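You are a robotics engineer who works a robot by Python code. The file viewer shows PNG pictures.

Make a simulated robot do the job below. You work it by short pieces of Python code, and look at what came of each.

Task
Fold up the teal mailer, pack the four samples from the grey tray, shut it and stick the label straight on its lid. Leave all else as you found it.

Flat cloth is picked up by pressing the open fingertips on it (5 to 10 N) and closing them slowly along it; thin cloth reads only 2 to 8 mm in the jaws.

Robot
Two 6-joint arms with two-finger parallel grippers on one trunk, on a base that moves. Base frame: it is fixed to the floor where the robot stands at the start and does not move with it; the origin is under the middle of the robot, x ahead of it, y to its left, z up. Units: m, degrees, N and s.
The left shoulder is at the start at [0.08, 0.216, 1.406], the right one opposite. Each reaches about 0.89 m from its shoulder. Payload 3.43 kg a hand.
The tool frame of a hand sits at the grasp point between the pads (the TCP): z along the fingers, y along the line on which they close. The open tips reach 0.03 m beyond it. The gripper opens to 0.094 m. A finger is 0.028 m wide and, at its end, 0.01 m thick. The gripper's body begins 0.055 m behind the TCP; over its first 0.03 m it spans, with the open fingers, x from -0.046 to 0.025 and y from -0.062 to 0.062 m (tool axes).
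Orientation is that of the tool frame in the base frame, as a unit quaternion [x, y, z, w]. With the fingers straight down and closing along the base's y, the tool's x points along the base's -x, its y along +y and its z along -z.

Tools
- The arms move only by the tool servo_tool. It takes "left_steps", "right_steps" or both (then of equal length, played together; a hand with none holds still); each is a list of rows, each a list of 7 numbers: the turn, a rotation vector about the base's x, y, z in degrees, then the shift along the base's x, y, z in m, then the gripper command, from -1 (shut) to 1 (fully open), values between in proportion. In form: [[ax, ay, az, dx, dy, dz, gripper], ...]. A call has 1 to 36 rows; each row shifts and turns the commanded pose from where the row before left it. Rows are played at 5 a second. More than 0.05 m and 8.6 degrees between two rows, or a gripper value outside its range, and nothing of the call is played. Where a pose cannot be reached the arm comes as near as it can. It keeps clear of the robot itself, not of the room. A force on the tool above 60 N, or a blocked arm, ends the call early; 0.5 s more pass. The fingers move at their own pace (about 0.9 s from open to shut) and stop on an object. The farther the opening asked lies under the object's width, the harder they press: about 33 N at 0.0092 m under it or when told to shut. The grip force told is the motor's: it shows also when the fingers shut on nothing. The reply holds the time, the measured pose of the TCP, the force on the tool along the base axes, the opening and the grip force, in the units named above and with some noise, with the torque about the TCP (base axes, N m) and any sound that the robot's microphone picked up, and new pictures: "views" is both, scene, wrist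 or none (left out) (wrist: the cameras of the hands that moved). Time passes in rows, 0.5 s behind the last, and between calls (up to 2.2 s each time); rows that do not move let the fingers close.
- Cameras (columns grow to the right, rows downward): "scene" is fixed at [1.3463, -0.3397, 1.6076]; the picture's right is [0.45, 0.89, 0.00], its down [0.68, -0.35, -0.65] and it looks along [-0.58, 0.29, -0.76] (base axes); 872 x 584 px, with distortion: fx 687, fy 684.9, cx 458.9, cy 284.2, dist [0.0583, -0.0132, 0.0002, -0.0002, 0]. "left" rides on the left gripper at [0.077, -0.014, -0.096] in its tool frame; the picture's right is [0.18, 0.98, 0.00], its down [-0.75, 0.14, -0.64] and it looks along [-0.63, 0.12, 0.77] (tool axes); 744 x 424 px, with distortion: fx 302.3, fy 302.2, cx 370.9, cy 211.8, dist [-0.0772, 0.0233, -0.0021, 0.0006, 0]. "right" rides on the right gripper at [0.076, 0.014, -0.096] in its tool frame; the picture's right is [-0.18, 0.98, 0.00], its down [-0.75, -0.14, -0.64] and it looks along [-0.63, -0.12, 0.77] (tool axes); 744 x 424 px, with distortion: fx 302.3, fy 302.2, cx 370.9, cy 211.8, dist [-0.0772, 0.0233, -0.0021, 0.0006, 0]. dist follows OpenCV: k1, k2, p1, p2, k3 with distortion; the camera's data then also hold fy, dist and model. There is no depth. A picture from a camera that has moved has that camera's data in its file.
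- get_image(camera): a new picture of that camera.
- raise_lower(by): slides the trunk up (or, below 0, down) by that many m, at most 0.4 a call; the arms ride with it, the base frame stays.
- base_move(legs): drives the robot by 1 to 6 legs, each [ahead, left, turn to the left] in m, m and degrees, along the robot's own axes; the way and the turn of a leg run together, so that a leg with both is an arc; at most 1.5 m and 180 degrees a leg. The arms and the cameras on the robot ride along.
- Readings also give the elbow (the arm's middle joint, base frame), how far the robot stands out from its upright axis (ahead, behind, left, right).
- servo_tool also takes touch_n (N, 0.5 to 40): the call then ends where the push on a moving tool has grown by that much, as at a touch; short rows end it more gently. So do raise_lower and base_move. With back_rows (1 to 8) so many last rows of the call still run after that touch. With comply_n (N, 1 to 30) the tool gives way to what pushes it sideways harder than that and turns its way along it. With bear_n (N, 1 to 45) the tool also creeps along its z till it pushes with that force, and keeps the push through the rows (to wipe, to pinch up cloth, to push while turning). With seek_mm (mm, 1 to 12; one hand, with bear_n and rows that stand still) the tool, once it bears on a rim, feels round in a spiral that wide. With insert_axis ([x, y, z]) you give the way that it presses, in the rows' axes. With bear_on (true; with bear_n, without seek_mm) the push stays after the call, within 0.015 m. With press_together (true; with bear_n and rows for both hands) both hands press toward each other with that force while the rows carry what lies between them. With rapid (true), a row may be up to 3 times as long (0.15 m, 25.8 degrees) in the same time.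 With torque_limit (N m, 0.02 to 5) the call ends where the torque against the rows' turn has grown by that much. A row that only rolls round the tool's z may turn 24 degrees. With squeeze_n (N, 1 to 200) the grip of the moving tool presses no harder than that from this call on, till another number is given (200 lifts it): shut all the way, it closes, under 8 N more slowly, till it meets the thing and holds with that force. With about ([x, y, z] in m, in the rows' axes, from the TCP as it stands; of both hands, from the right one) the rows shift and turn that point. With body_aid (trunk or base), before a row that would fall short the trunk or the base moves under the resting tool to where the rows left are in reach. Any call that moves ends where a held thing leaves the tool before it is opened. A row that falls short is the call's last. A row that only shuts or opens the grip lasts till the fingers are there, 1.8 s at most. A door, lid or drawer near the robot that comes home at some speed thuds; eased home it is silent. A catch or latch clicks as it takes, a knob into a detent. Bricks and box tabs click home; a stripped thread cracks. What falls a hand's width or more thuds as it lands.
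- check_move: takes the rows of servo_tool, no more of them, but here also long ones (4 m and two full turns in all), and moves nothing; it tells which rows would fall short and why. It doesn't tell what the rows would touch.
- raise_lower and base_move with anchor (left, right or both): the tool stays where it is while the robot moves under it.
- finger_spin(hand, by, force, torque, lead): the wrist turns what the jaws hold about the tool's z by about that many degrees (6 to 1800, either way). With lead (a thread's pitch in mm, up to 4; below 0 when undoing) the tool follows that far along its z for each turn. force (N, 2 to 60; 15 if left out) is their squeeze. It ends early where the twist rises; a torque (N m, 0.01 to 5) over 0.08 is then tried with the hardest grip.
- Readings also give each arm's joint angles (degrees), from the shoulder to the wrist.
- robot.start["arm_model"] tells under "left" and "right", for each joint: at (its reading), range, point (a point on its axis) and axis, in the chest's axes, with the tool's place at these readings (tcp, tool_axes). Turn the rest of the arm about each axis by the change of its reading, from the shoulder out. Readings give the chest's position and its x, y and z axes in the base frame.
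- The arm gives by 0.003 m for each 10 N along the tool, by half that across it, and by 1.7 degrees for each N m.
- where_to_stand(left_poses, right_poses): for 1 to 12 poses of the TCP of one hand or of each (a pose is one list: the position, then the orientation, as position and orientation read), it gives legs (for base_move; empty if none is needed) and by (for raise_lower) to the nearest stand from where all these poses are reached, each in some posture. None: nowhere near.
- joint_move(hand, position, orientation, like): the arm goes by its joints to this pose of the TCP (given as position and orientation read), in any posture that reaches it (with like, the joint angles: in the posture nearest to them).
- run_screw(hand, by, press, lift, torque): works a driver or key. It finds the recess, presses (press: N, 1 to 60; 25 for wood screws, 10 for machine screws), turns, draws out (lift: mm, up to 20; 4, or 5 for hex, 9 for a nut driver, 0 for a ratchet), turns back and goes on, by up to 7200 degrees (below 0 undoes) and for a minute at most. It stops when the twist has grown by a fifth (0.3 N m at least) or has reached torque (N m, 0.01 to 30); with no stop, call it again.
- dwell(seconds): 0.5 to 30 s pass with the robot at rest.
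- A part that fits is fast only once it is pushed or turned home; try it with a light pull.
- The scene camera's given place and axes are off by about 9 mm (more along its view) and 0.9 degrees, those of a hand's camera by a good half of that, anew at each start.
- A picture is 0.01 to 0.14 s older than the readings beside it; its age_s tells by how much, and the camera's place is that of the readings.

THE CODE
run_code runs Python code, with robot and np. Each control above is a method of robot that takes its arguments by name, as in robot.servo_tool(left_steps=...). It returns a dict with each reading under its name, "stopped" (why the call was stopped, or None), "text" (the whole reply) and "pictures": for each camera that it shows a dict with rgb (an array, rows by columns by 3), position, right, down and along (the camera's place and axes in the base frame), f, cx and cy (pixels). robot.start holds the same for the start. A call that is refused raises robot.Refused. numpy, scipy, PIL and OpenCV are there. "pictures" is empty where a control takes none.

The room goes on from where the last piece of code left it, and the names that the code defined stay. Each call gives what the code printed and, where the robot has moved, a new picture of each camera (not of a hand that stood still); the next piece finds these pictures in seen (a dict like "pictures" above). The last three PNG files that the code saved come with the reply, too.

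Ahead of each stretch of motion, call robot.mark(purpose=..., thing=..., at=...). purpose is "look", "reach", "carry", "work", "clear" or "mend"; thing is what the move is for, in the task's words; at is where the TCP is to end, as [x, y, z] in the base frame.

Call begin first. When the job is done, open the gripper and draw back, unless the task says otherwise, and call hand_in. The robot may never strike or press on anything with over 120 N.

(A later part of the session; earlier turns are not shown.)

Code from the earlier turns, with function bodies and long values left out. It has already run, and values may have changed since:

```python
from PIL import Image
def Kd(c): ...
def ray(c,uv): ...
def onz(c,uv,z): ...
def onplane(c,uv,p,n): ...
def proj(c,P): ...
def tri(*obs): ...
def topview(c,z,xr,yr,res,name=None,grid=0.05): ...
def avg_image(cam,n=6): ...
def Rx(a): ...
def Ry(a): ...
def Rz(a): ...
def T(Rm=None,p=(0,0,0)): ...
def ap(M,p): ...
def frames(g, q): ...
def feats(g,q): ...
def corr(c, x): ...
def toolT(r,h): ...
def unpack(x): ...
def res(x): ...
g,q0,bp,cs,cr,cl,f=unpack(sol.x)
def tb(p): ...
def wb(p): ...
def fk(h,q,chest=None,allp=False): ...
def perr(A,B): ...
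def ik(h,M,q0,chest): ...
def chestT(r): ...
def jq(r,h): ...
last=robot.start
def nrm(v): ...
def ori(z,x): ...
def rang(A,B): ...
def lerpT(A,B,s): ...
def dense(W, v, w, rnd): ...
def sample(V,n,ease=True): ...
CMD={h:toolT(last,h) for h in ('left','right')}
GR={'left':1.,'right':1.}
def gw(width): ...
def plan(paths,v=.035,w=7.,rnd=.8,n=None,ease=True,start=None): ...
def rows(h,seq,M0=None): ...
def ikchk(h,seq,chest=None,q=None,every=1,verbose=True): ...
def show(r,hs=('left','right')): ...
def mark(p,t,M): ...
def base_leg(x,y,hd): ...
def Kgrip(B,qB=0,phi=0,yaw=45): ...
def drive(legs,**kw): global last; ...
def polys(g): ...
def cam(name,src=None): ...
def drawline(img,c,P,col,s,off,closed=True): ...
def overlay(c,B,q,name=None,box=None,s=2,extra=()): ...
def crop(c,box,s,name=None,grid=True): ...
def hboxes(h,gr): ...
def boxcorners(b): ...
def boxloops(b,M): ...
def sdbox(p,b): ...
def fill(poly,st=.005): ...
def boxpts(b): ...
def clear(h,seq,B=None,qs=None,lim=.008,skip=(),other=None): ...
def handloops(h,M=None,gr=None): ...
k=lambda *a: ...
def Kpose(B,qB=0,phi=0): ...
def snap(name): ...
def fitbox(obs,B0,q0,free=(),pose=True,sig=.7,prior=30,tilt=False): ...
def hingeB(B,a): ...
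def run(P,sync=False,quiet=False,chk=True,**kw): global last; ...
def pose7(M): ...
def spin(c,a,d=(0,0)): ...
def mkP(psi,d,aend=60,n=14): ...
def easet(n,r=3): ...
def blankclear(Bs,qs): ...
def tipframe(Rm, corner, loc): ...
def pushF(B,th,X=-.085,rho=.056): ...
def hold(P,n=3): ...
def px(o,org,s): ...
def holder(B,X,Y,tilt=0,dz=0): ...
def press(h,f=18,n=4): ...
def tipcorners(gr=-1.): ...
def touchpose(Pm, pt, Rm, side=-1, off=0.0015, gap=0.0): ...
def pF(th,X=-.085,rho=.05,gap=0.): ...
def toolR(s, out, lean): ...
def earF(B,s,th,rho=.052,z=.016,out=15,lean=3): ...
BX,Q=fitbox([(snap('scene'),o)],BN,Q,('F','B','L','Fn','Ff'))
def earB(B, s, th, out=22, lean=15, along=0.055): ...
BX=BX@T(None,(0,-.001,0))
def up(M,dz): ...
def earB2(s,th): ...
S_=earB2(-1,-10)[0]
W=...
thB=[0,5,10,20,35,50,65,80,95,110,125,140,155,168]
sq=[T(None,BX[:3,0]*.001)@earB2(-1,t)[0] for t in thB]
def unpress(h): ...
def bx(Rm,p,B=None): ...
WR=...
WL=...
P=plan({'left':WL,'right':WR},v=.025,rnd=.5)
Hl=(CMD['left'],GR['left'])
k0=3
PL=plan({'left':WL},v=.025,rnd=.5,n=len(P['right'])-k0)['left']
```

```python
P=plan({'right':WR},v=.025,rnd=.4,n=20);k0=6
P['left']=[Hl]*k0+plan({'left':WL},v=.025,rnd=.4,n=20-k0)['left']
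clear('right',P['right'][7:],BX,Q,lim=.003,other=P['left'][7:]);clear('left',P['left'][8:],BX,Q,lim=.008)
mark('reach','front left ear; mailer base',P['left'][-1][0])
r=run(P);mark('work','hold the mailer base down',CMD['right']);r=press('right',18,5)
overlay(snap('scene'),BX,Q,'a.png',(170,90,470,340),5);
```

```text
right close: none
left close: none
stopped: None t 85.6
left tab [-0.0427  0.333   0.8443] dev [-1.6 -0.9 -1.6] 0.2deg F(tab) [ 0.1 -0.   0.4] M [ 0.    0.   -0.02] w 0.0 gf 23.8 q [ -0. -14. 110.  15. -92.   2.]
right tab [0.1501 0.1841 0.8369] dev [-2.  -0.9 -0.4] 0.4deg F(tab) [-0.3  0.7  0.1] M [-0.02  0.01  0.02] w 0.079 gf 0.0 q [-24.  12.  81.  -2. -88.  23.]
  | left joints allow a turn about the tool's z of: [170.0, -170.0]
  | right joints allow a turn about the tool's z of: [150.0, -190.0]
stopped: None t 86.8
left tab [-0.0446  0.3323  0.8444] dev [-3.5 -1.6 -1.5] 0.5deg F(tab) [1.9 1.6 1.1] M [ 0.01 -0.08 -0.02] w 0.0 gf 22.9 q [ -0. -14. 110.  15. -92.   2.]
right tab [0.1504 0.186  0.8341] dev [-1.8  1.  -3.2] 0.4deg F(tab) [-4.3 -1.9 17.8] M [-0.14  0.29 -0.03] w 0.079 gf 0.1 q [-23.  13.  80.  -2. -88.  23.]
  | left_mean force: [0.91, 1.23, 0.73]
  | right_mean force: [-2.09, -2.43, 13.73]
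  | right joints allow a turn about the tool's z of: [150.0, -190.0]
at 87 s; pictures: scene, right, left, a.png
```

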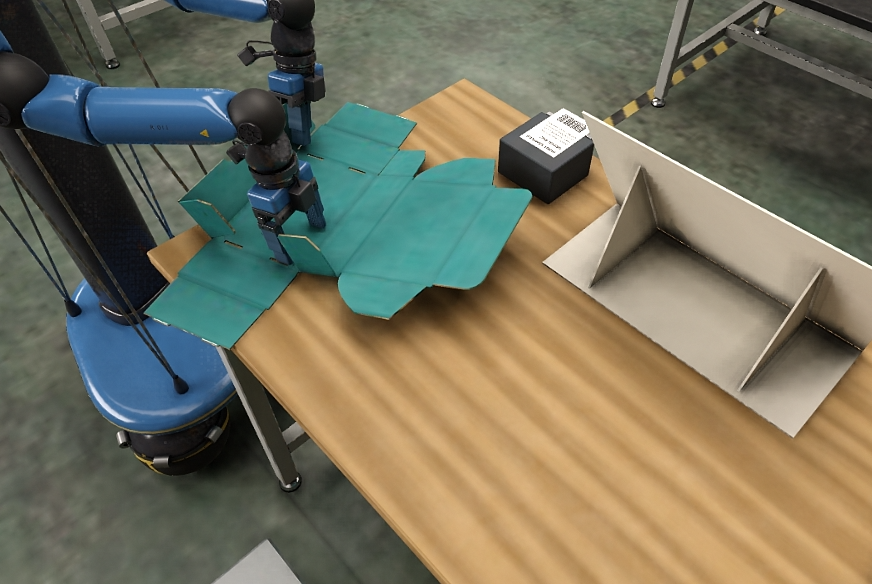

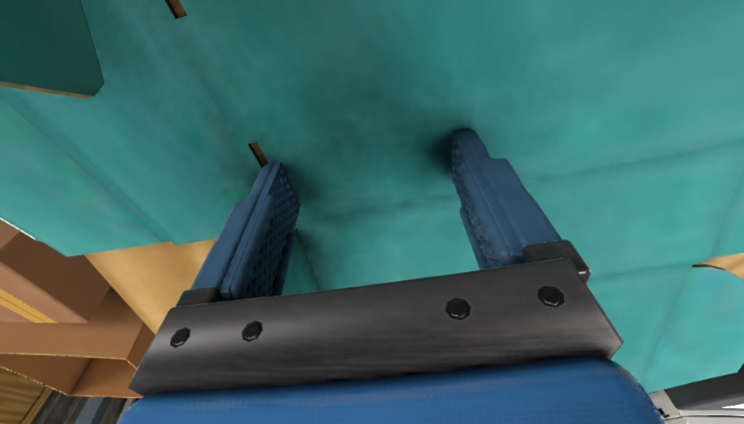

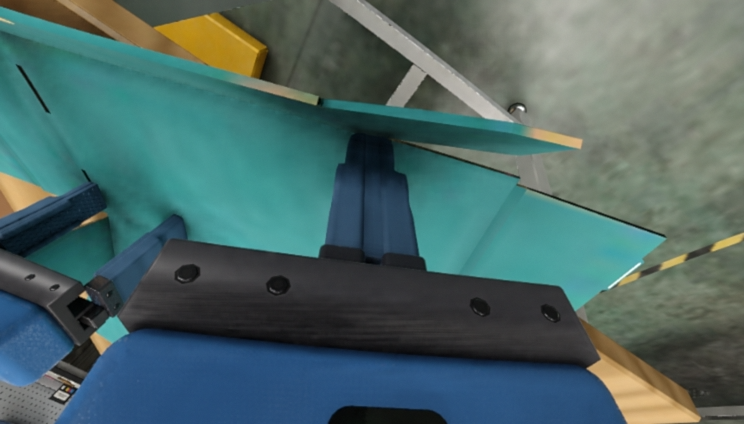

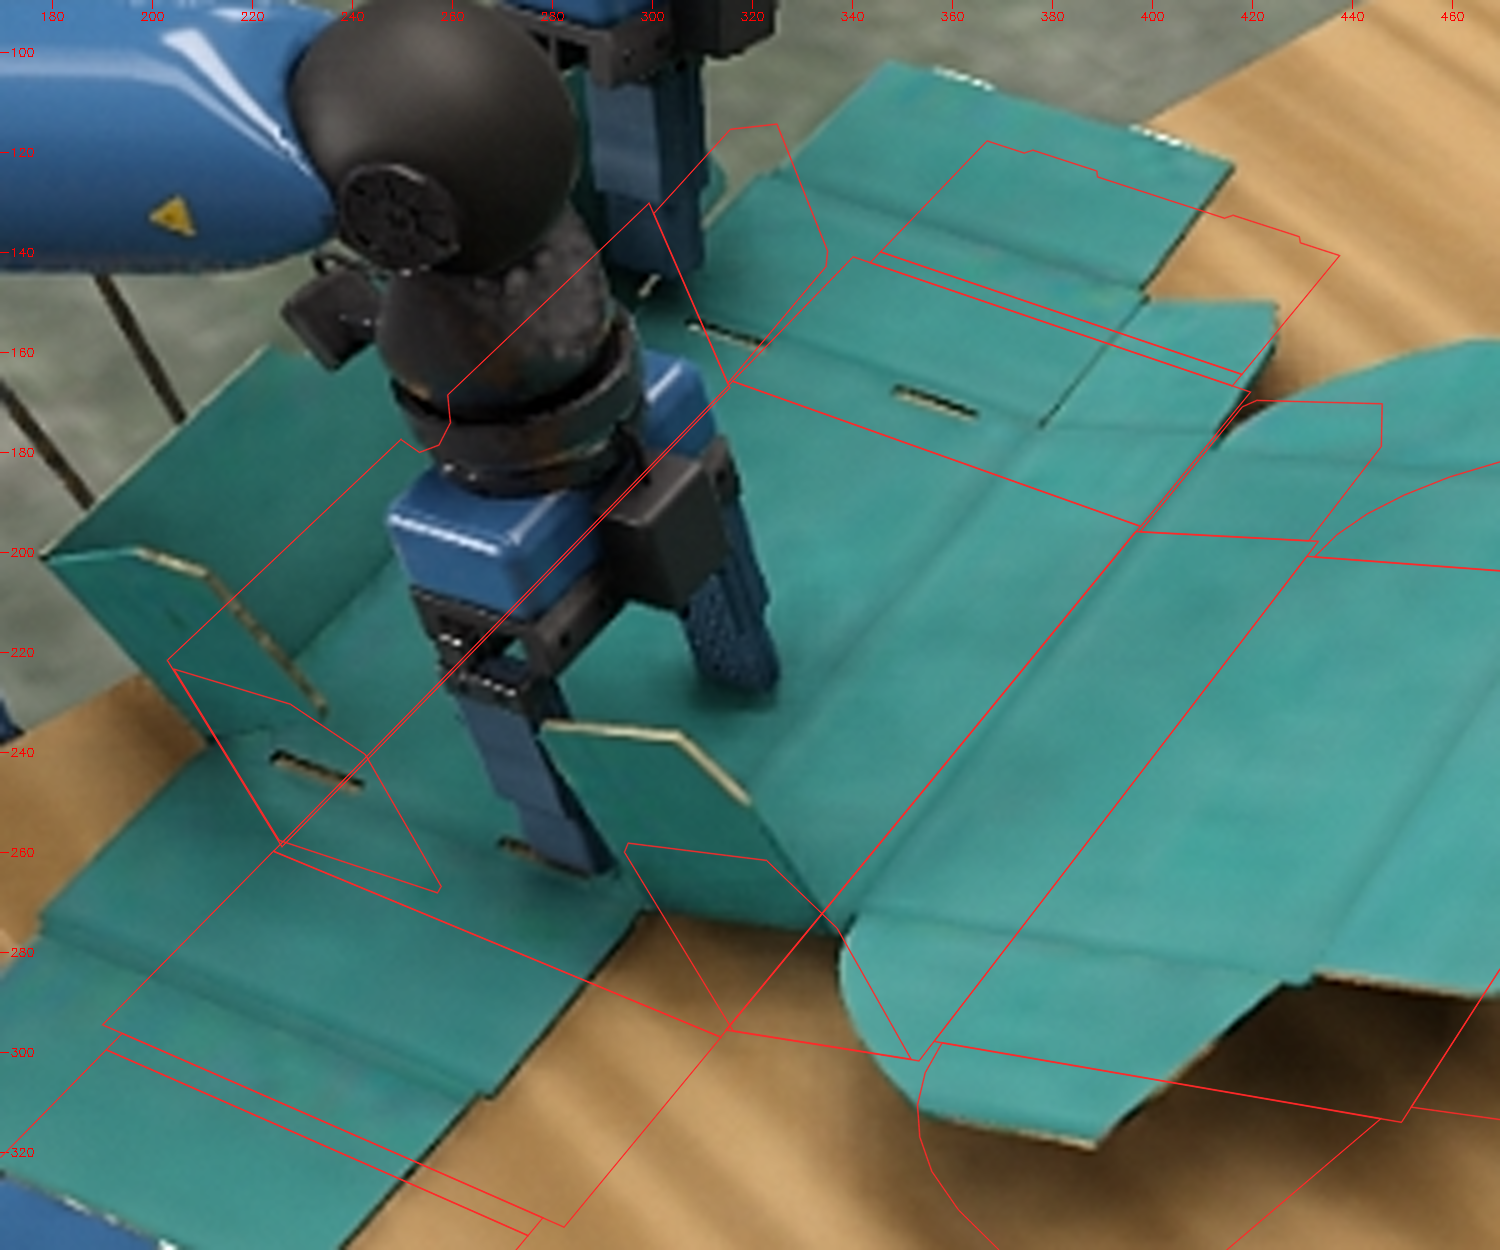

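```python
o=px(dict(slotnF=(319,771),slotfF=(728,333),slotfB=(935,402),cutfB=(1041,427),IfF=(889,61),IfB=(1235,163),SnB=(488,1099),SnF=(40,916),Fn_top=(43,557),Fn_tip=(207,572),Fn_ch=(138,551),Bn_bot=(543,723),Bn_tip=(680,735),Bn_ch=(748,802),Bf_tip=(1277,303),Wn_tf=(1096,1147)),(170,90),5)
BX,Q=fitbox([(snap('scene'),o),(snap('left'),dict(Ff_tip=(582,143),Ff_ch=(527,131),Ff_top=(319,100),IfF=(665,237),SfF=(519,177)))],BX@T(None,(.01,.055,0)),dict(Q,F=60),('F','B','Fn','Ff','Bn','L'))
Bi=np.linalg.inv(BX)
for h in CMD: print(h,ap(Bi@toolT(last,h),(0,0,.03)))
print(ap(Bi,last['chest position']))
```

```text
shift [17.6 -2. ] yaw 1.59 | tab [0.0781 0.2324 0.801 ] 111.25 {'F': 57.5, 'B': 19.3, 'Fn': 87.8, 'Ff': -8.8, 'Bn': 89.0, 'L': -3.7} res [ -0.6   0.3  -0.6   0.6  -0.    0.5  -0.5   0.7  -0.4   0.2  -0.3   0.5   0.9  -0.8  -0.8  -0.4  -0.7  -0.1  -0.4  -0.4  -0.8  -1.    0.1   0.2
  -0.2   0.1   0.3  -0.4  -0.    0.2   0.3  -0.1  -0.2   0.5 -10.8  -3.6   1.5   1.    0.8  -0.5   0.5   0.8] 
left [0.1296 0.0765 0.0145]
right [-0.0696 -0.0535  0.0032]
[-0.0106  0.4458  0.6045]
at 87 s; pictures: none, as the robot has not moved
```

```python
CMD['left']=toolT(last,'left');Q.update(F=74,Ff=-5)
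Rm=toolR(1,15,3)
W=[bx(Rm,(.16,.058,.018)),bx(Rm,(.222,.062,.018)),bx(Rm,(.226,.125,.018)),earF(BX,1,-32,rho=.062)]
P=plan({'left':W},v=.025,rnd=.4)
clear('left',P['left'][2:],BX,Q,lim=.006);ikchk('left',P['left'],every=2)
mark('mend','bring the left finger outside the front left ear',W[-1])
r=run(P)
overlay(snap('scene'),BX,Q,'a.png',(170,70,430,290),5);
```

```text
left close: none
left maxerr mm 0.0@8 min [  1. -23. 107.  15. -98. -16.] max [ 21. -10. 117.  15. -93.   2.] end [  9. -23. 117.  15. -93.  -5.] jump 5
stopped: None t 89.8
left tab [-0.114   0.3491  0.8457] dev [-3.3  4.2 -0.2] 0.5deg F(tab) [-12.3  12.4   4.6] M [0.08 0.08 0.07] w 0.0 gf 23.9 q [  9. -23. 117.  15. -94.  -6.]
right tab [0.1535 0.186  0.8346] dev [ 3.1 -0.   0.5] 1.0deg F(tab) [ 5.4 -6.8 19.2] M [-0.05  0.1   0.27] w 0.0784 gf 0.1 q [-23.  13.  80.  -2. -87.  22.]
  | left joints allow a turn about the tool's z of: [160.0, -170.0]
at 90 s; pictures: scene, left, a.png
```

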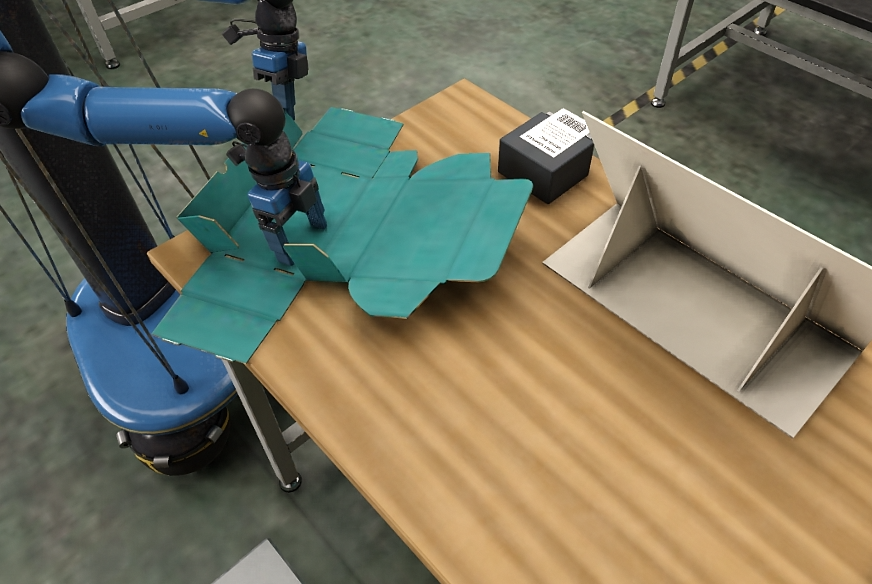

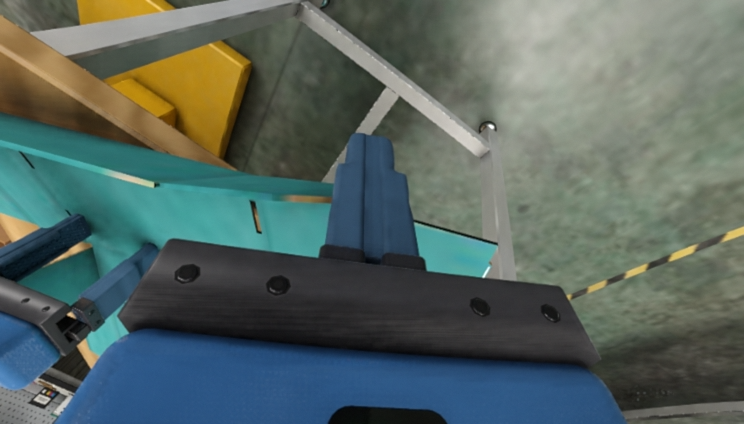

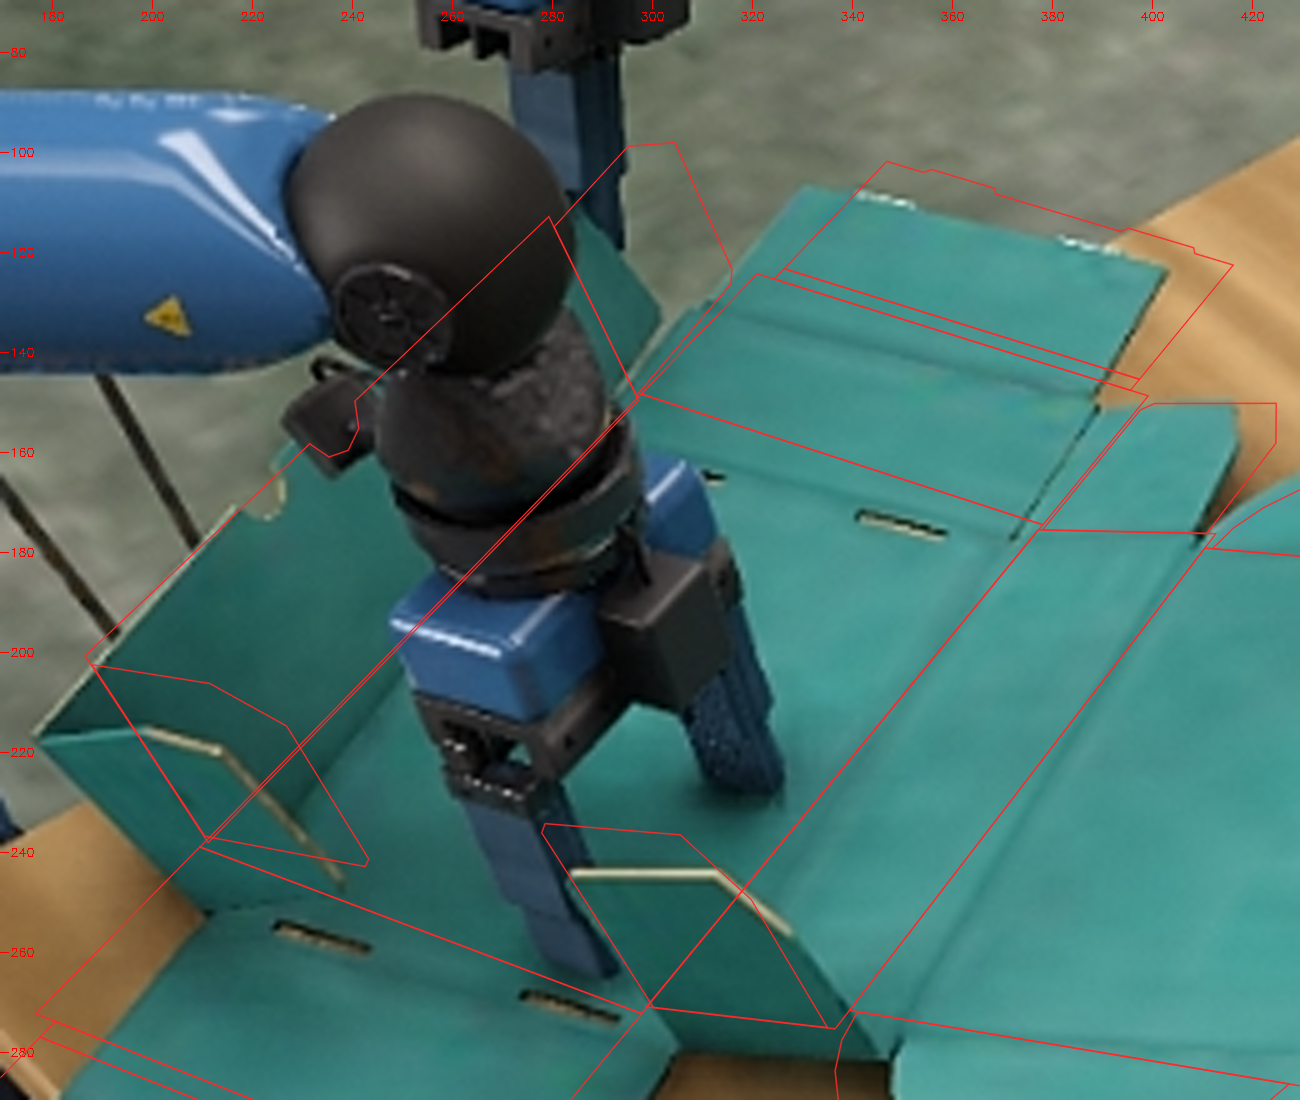

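```python
o=px(dict(slotnF=(322,937),slotnB=(570,1006),slotfB=(901,524),cutfB=(1013,541),IfF=(806,186),IfB=(1167,272),Fn_top=(34,738),Fn_tip=(221,751),Fn_ch=(145,731),Bn_bot=(572,874),Bn_tip=(716,874),Bn_ch=(790,934),Bf_tip=(1234,404),Ff_bot=(661,310)),(170,70),5)
BX,Q=fitbox([(snap('scene'),o),(snap('left'),dict(Ff_top=(155,185),Ff_ch=(283,198),slotfF=(257,217),IfF=(498,243)))],BX@T(Rz(6)),dict(Q,F=55),('F','B','Fn','Ff','Bn'))
Bi=np.linalg.inv(BX)
for h in CMD: print(h,ap(Bi@toolT(last,h),(0,0,.03)),np.array(last[h+'_ft_force'])@BX[:3,:3])
print(ap(Bi,last['chest position']));clear('left',[(toolT(last,'left'),-1.)],BX,Q,lim=.01)
overlay(snap('left'),BX,Q,'a.png',(0,80,560,300),3);
```

```text
shift [-19.2  -4.8] yaw -0.18 | tab [0.0912 0.2176 0.801 ] 117.07 {'F': 59.9, 'B': 19.8, 'Fn': 86.5, 'Ff': -6.7, 'Bn': 87.4} res [  0.1   0.2   0.3   0.2  -0.3   0.3  -0.9   0.6  -1.   -0.   -0.4  -0.8  -0.5  -0.2  -0.2  -0.1  -0.7  -0.8  -0.3   0.2   0.1   0.1   0.5  -0.3
  -0.   -0.6  -1.6  -0.5   1.7   0.2 -10.2   0.1  -0.2   0.4   0.3   0.9] 
left [0.2028 0.1222 0.0157] [16.6564  5.3492  4.6   ]
right [-0.057  -0.0445  0.0038] [-8.5251 -1.653  19.2   ]
[0.0559 0.4503 0.6039]
left close: fin-/Ff -5@0, tip-/Ff -3@0, tip+/Ff 4@0, fin+/Ff 9@0
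at 90 s; pictures: a.png
```

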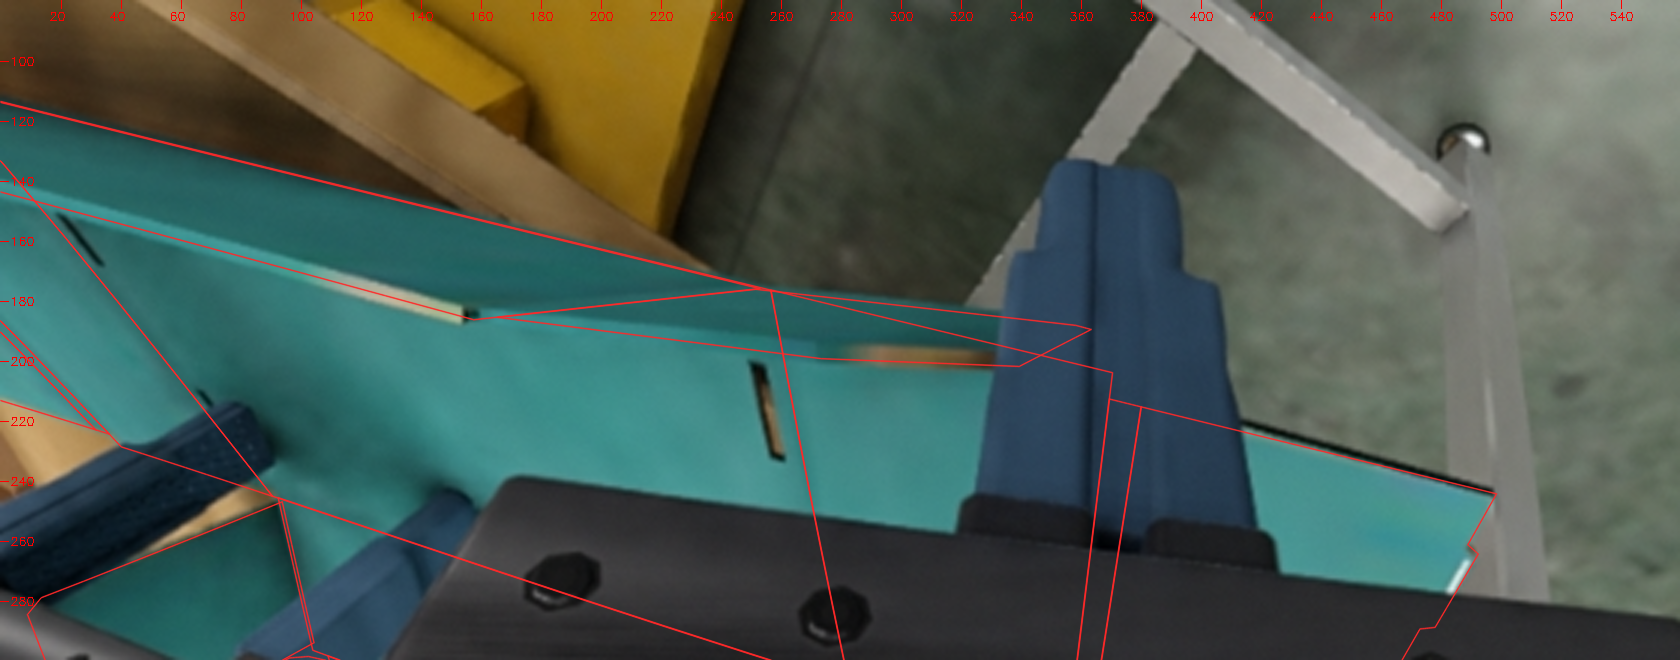

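```python
unpress('left')
def earF2(s,th,qF=66,z=.027,rho=.052,B=None):
    B=BX if B is None else B
    return B@T(None,(0,g['b']-.002,0))@T(Rx(qF-90))@T(None,(0,-g['b'],0))@earF(np.eye(4),s,th,rho=rho,z=z,lean=0)
A=earF2(1,-35)
W=[T(None,BX[:3,0]*.022+BX[:3,1]*.006)@CMD['left'],T(None,BX[:3,0]*.05+BX[:3,1]*.014)@A,A]
P=plan({'left':W},v=.015,rnd=.3)
clear('left',P['left'][2:],BX,Q,lim=.01);ikchk('left',P['left'],every=2)
thF=list(range(-25,176,10))
sq=[(earF2(1,t),-1.) for t in thF];ikchk('left',sq,every=2)
clear('left',sq,BX,[dict(Q,F=62,Ff=max(t,-5)) for t in thF],lim=.006,other=(toolT(last,'right'),GR['right']))
mark('mend','bring the left finger outside the front left ear',A)
r=run(P)
overlay(snap('left'),BX,Q,'a.png',(0,80,560,300),3);
```

```text
left close: fin-/Ff 9@1
left maxerr mm 0.0@4 min [-13. -40. 117.   7. -93. -13.] max [ 14. -23. 121.  18. -55.  15.] end [-13. -37. 119.   7. -55.  15.] jump 10
left maxerr mm 0.0@8 min [-28. -37. 116.  -1. -69.   1.] max [  1. -21. 120.  13. -56.  33.] end [-28. -23. 116.  -1. -66.  33.] jump 3
left close: fin+/Ff -6@2, fin-/Ff -5@2, tip+/Ff -3@2, tip-/Ff -2@3
stopped: None t 93.0
left tab [-0.1095  0.2949  0.8358] dev [ 3.9 -0.6  2.8] 0.4deg F(tab) [ 0.1 -0.1  0.3] M [-0.    0.02 -0.02] w 0.0 gf 23.4 q [-12. -37. 119.   8. -56.  14.]
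right tab [0.1537 0.1859 0.8345] dev [ 3.3 -0.1  0.4] 0.6deg F(tab) [ 2.7 -2.9 18.6] M [-0.13  0.13  0.19] w 0.0784 gf 0.1 q [-23.  13.  80.  -2. -87.  22.]
  | left joints allow a turn about the tool's z of: [180.0, -160.0]
at 93 s; pictures: scene, left, a.png
```

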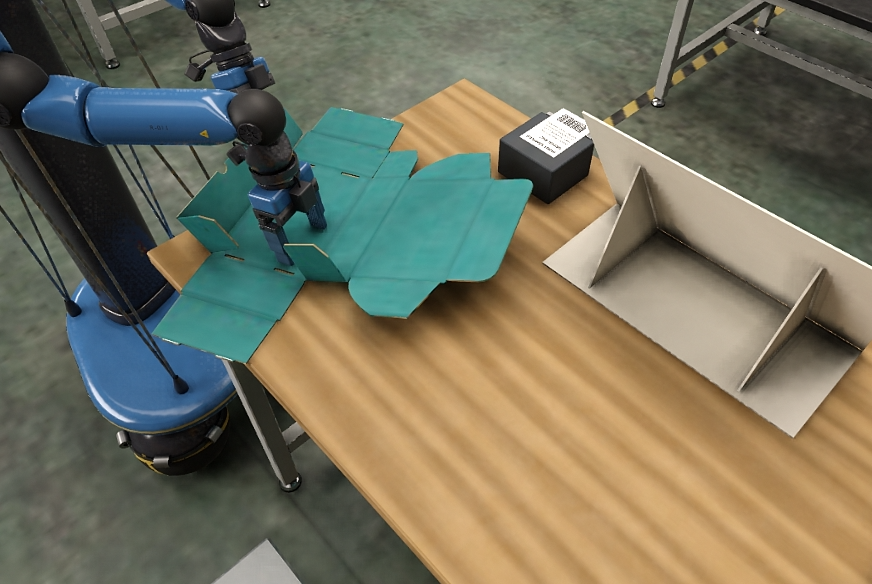

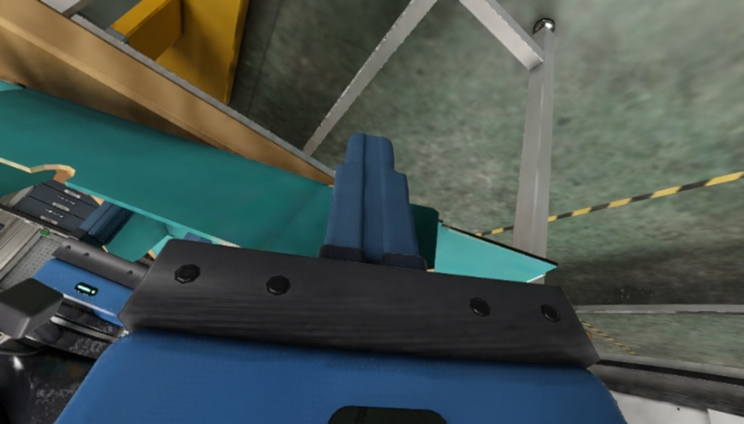

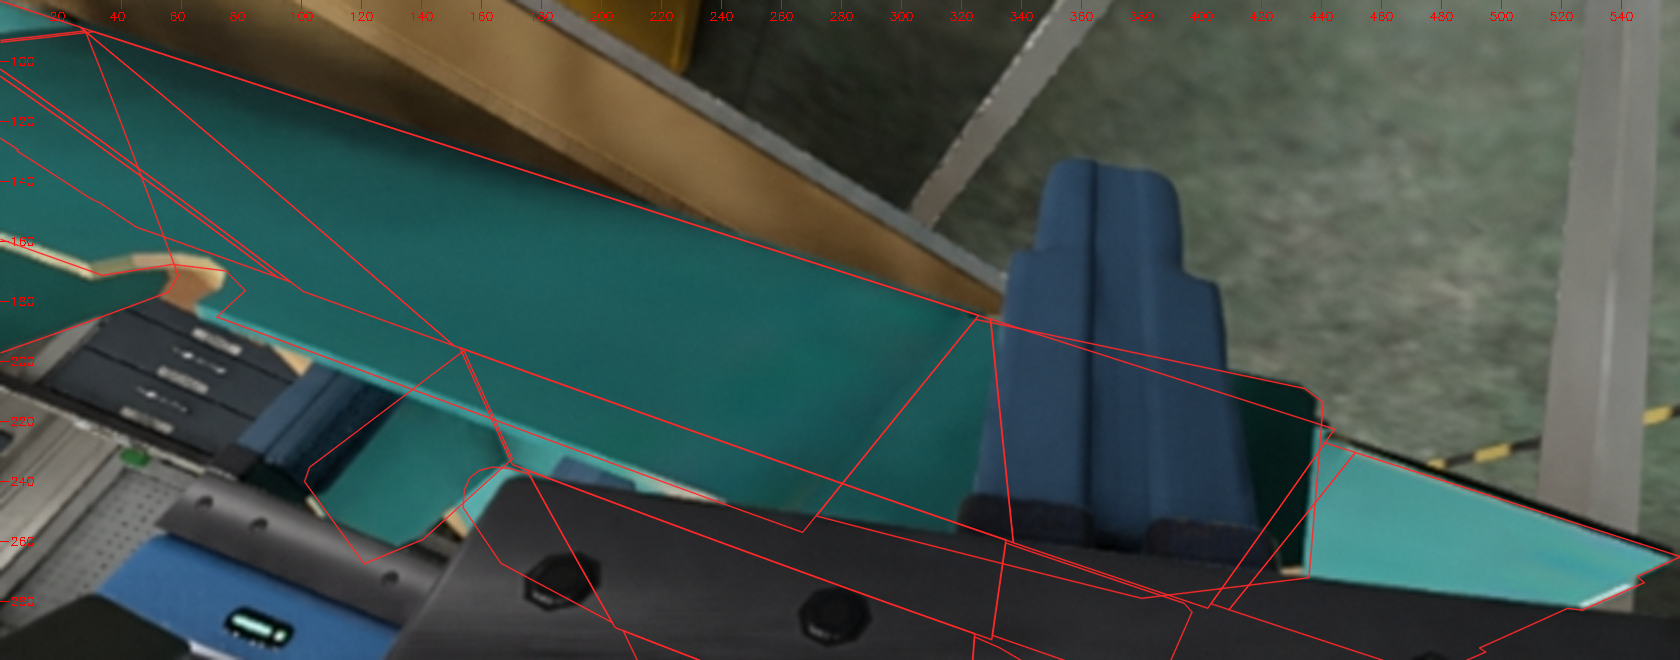

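```python
CMD['left']=toolT(last,'left');Q['F']=59
mark('work','fold in the front left ear',sq[-1][0])
r=run(hold(plan({'left':sq+[earF2(1,180)]},v=.014,rnd=0),1))
c1=snap('left')
S_=earB2(1,-12)[0]
W=[earF2(1,t,z=z) for t,z in ((155,.027),(130,.027),(105,.027),(80,.027),(58,.03))]+[bx(toolR(1,18,18),(.20,.0,.04)),T(None,BX[:3,0]*.004)@up(S_,.025),S_]
P=plan({'left':W},v=.02,rnd=.5)
clear('left',P['left'][5:],BX,dict(Q,Ff=88),lim=.006);ikchk('left',P['left'],every=2)
if np.linalg.norm(r['left_ft_force'])<5:
    mark('reach','back left ear',S_)
    r=run(P)
    Q['Ff']=88
    overlay(snap('left'),BX,Q,'a.png',(0,0,544,300),3)
Image.fromarray(c1['rgb']).save('b.png')
```

```text
stopped: None t 97.2
left tab [-0.0261  0.2473  0.8553] dev [-0.1  1.4 -2.3] 0.3deg F(tab) [2.1 1.4 2.3] M [ 0.03 -0.06  0.03] w 0.0 gf 23.6 q [-29. -24. 116.  -2. -64.  34.]
right tab [0.1537 0.1861 0.8345] dev [3.3 0.2 0.4] 0.6deg F(tab) [ 2.6 -3.9 19.9] M [-0.15  0.12  0.15] w 0.0784 gf 0.1 q [-23.  13.  80.  -2. -87.  23.]
  | left joints allow a turn about the tool's z of: [200.0, -130.0]
left close: tip+/table 1@15, tip-/Bf 3@14, tip-/table 5@15
left maxerr mm 0.0@6 min [-28. -26.  80.  -1. -82.  -5.] max [ 14.  10. 120.  23. -65.  33.] end [ 13.  10.  80.  23. -77.  -5.] jump 5
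stopped: None t 101.6
left tab [0.1063 0.4753 0.8335] dev [ 0.6  0.6 -0.9] 0.4deg F(tab) [-0.5 -0.   0. ] M [ 0.02 -0.03  0.01] w 0.0 gf 23.6 q [ 13.  10.  79.  24. -77.  -5.]
right tab [0.1537 0.1861 0.8345] dev [3.3 0.2 0.4] 0.5deg F(tab) [ 2.7 -3.5 19.5] M [-0.14  0.1   0.11] w 0.0784 gf 0.1 q [-23.  13.  80.  -2. -87.  23.]
  | left joints allow a turn about the tool's z of: [160.0, -170.0]
at 102 s; pictures: scene, left, a.png, b.png
```

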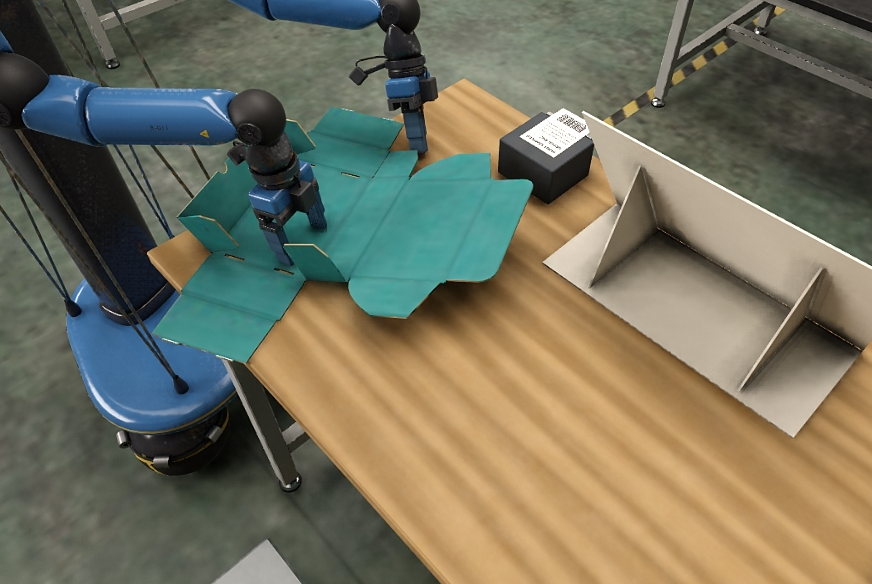

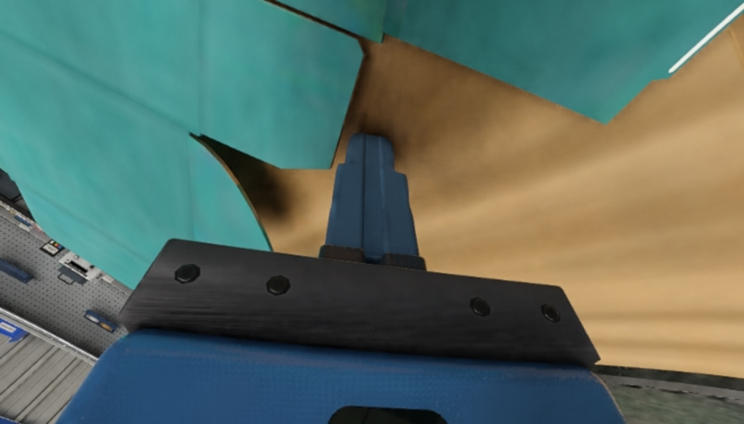

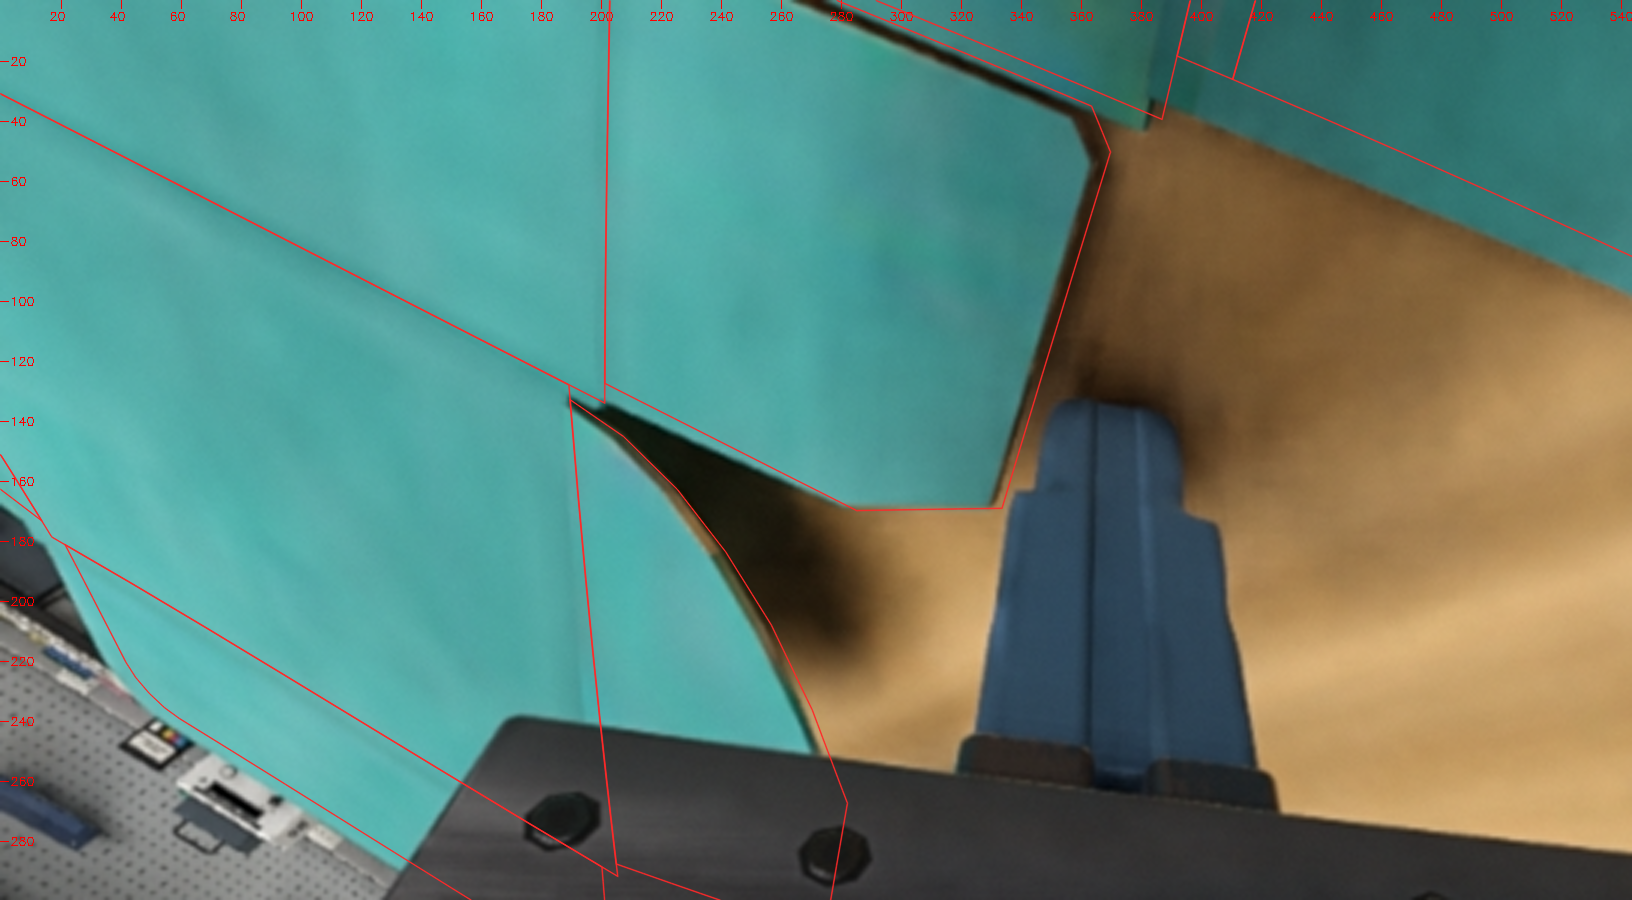

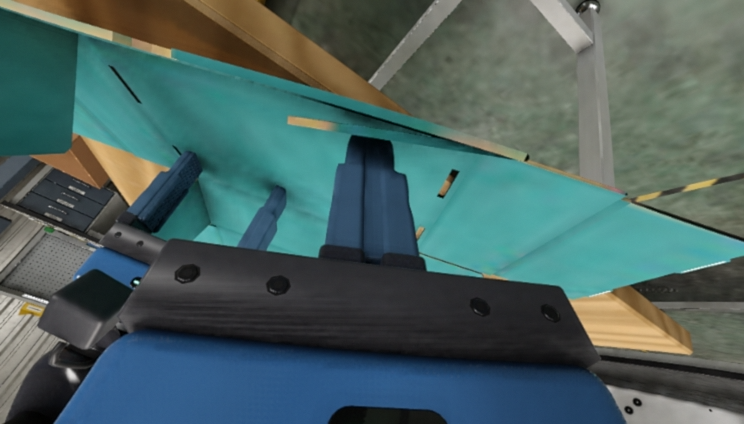

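```python
thB=[0,5,10,20,35,50,65,80,95,110,125,140,155,168]
sq=[T(None,BX[:3,0]*-.002)@earB2(1,t)[0] for t in thB]
mark('work','fold in the back left ear',sq[-1])
r=run(hold(plan({'left':sq},v=.011,rnd=0),1))
```

```text
stopped: None t 106.1
left tab [0.1576 0.344  0.8467] dev [-0.1  0.3  0.4] 0.5deg F(tab) [0.1 2.4 3.1] M [0.1  0.01 0.01] w 0.0 gf 23.1 q [ -6.   9.  83.  18. -72.  15.]
right tab [0.1537 0.1861 0.8345] dev [3.3 0.2 0.4] 0.5deg F(tab) [ 3.4 -4.4 19.6] M [-0.12  0.15  0.15] w 0.0785 gf 0.1 q [-23.  13.  80.  -2. -87.  23.]
  | left joints allow a turn about the tool's z of: [180.0, -150.0]
at 106 s; pictures: scene, left
```

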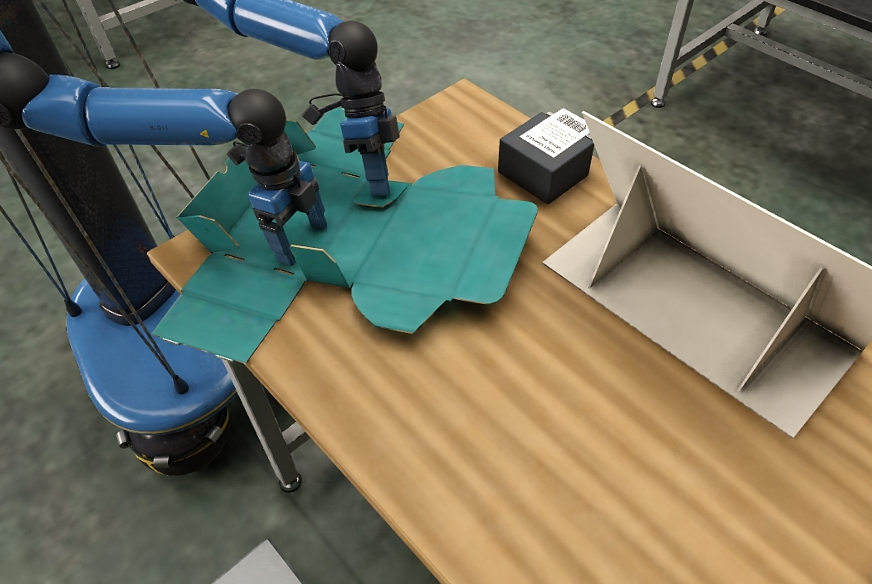

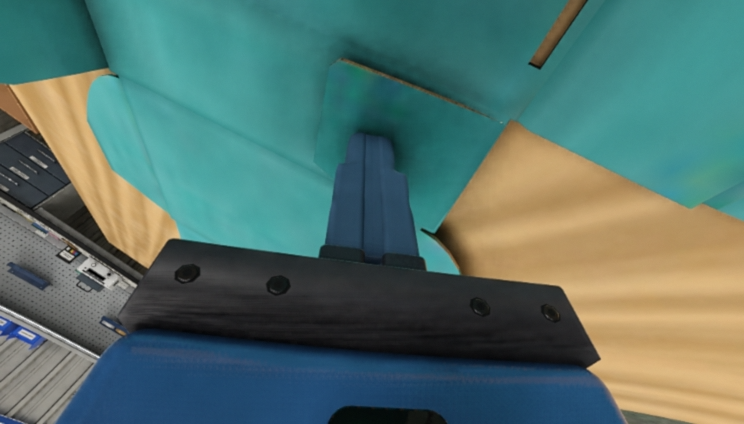

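```python
Q.update(Bf=88,Ff=88,B=19.8)
def edgeB(qB,xi=.043,gap=0.,s=1,B=None):
    B=BX if B is None else B
    lean=np.interp(qB,[20,90],[6,25]);Rm=toolR(s,0,lean)
    p=ap(frames(g,dict(Q,B=qB,Bf=89,Bn=89))['B'+('f' if s>0 else 'n')],(s*xi,-g['e1']-gap,0))
    return B@tipframe(Rm,p,(.014,0,.03))
unpress('right')
WL=[T(None,BX[:3,0]*-.002)@earB2(1,t)[0] for t in (150,130,110,90,72)]+[bx(toolR(1,15,10),(.158,-.145,.07)),bx(toolR(1,6,7),(.146,-.172,.07)),edgeB(20,gap=.018),edgeB(20,gap=.007)]
PL=plan({'left':WL},v=.02,rnd=.3,n=18)['left']
WR=[up(CMD['right'],.0085),holder(BX,-.035,.012,6,.0035)]
PR=[(CMD['right'],GR['right'])]*9+plan({'right':WR},v=.02,rnd=0,n=9)['right']
PR[9]=(up(CMD['right'],.005),GR['right']);PR[10]=(up(CMD['right'],.0085),GR['right'])
PR[11:]=plan({'right':WR[1:]},n=7,start={'right':PR[10]})['right']
print([round(float(ap(np.linalg.inv(BX)@M,(.014,0,.03))[2]),4) for M,_ in PR[8:]])
clear('left',PL[7:],BX,Q,lim=.006,other=PR[7:]);ikchk('left',PL,every=2)
ths=list(range(20,91,10));sq=[(edgeB(t),-1.) for t in ths]
clear('left',sq,BX,[dict(Q,B=t) for t in ths],lim=.012,other=PR[-1]);ikchk('left',sq);clear('right',PR[-1:],BX,dict(Q,B=90),lim=.015);
```

```text
[-0.0036, 0.0014, 0.0049, 0.0048, 0.0048, 0.0047, 0.0046, 0.0046, 0.0045, 0.0045]
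left close: tip-/Bf 2@0, tip+/Bf 6@10
left maxerr mm 0.0@16 min [ -8.   6.  77.  -2. -94.   8.] max [  4.  23.  96.  20. -73.  16.] end [ -8.  22.  78.  -2. -94.  16.] jump 4
left close: tip+/Bf -1@0, tip-/Bf -0@0, fin+/Bf 11@0, fin-/Bf 11@0
left maxerr mm 0.0@4 min [-17.  -5.  79. -10. -95.  16.] max [ -8.  21. 110.  -2. -83.  24.] end [-17.  -5. 110. -10. -83.  24.] jump 7
right close: tip+/base 4@0, tip-/base 4@0, tip+/table 6@0, tip-/table 6@0
at 106 s; pictures: none, as the robot has not moved
```

```python
mark('reach','back left ear, top edge',PL[-1][0])
r=run({'left':PL,'right':PR});mark('work','hold the mailer base down',CMD['right']);r=press('right',20,5)
overlay(snap('scene'),BX,Q,'a.png',(170,90,470,340),5);overlay(snap('left'),BX,Q,'b.png',(100,0,600,300),3);
```

```text
stopped: None t 110.2
left tab [0.17   0.3981 0.8985] dev [-1.3  0.8 -1.2] 0.2deg F(tab) [ 1.  -0.2 -0.9] M [ 0.01  0.02 -0.02] w 0.0 gf 23.1 q [ -8.  22.  78.  -2. -94.  16.]
right tab [0.0922 0.1767 0.8338] dev [-1.3 -2.8 -3. ] 0.1deg F(tab) [1.2 0.1 2.6] M [ 0.04 -0.04  0.02] w 0.079 gf 0.0 q [-28.   4.  91.  -2. -89.  20.]
  | left joints allow a turn about the tool's z of: [180.0, -150.0]
  | right joints allow a turn about the tool's z of: [150.0, -190.0]
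stopped: None t 111.3
left tab [0.1705 0.3966 0.8988] dev [-0.9 -0.7 -0.9] 0.2deg F(tab) [ 0.4 -0.   0.6] M [-0.02 -0.03  0.02] w 0.0 gf 23.3 q [ -8.  22.  78.  -2. -94.  16.]
right tab [0.0923 0.1768 0.8335] dev [-1.2 -2.8 -3.3] 0.1deg F(tab) [ 0.1 -3.2 19.9] M [-0.13  0.25 -0.05] w 0.079 gf 0.1 q [-28.   4.  90.  -2. -89.  20.]
  | left_mean force: [-0.38, 0.15, 0.21]
  | right_mean force: [0.96, -2.26, 17.28]
  | right joints allow a turn about the tool's z of: [150.0, -190.0]
at 111 s; pictures: scene, right, left, a.png, b.png
```

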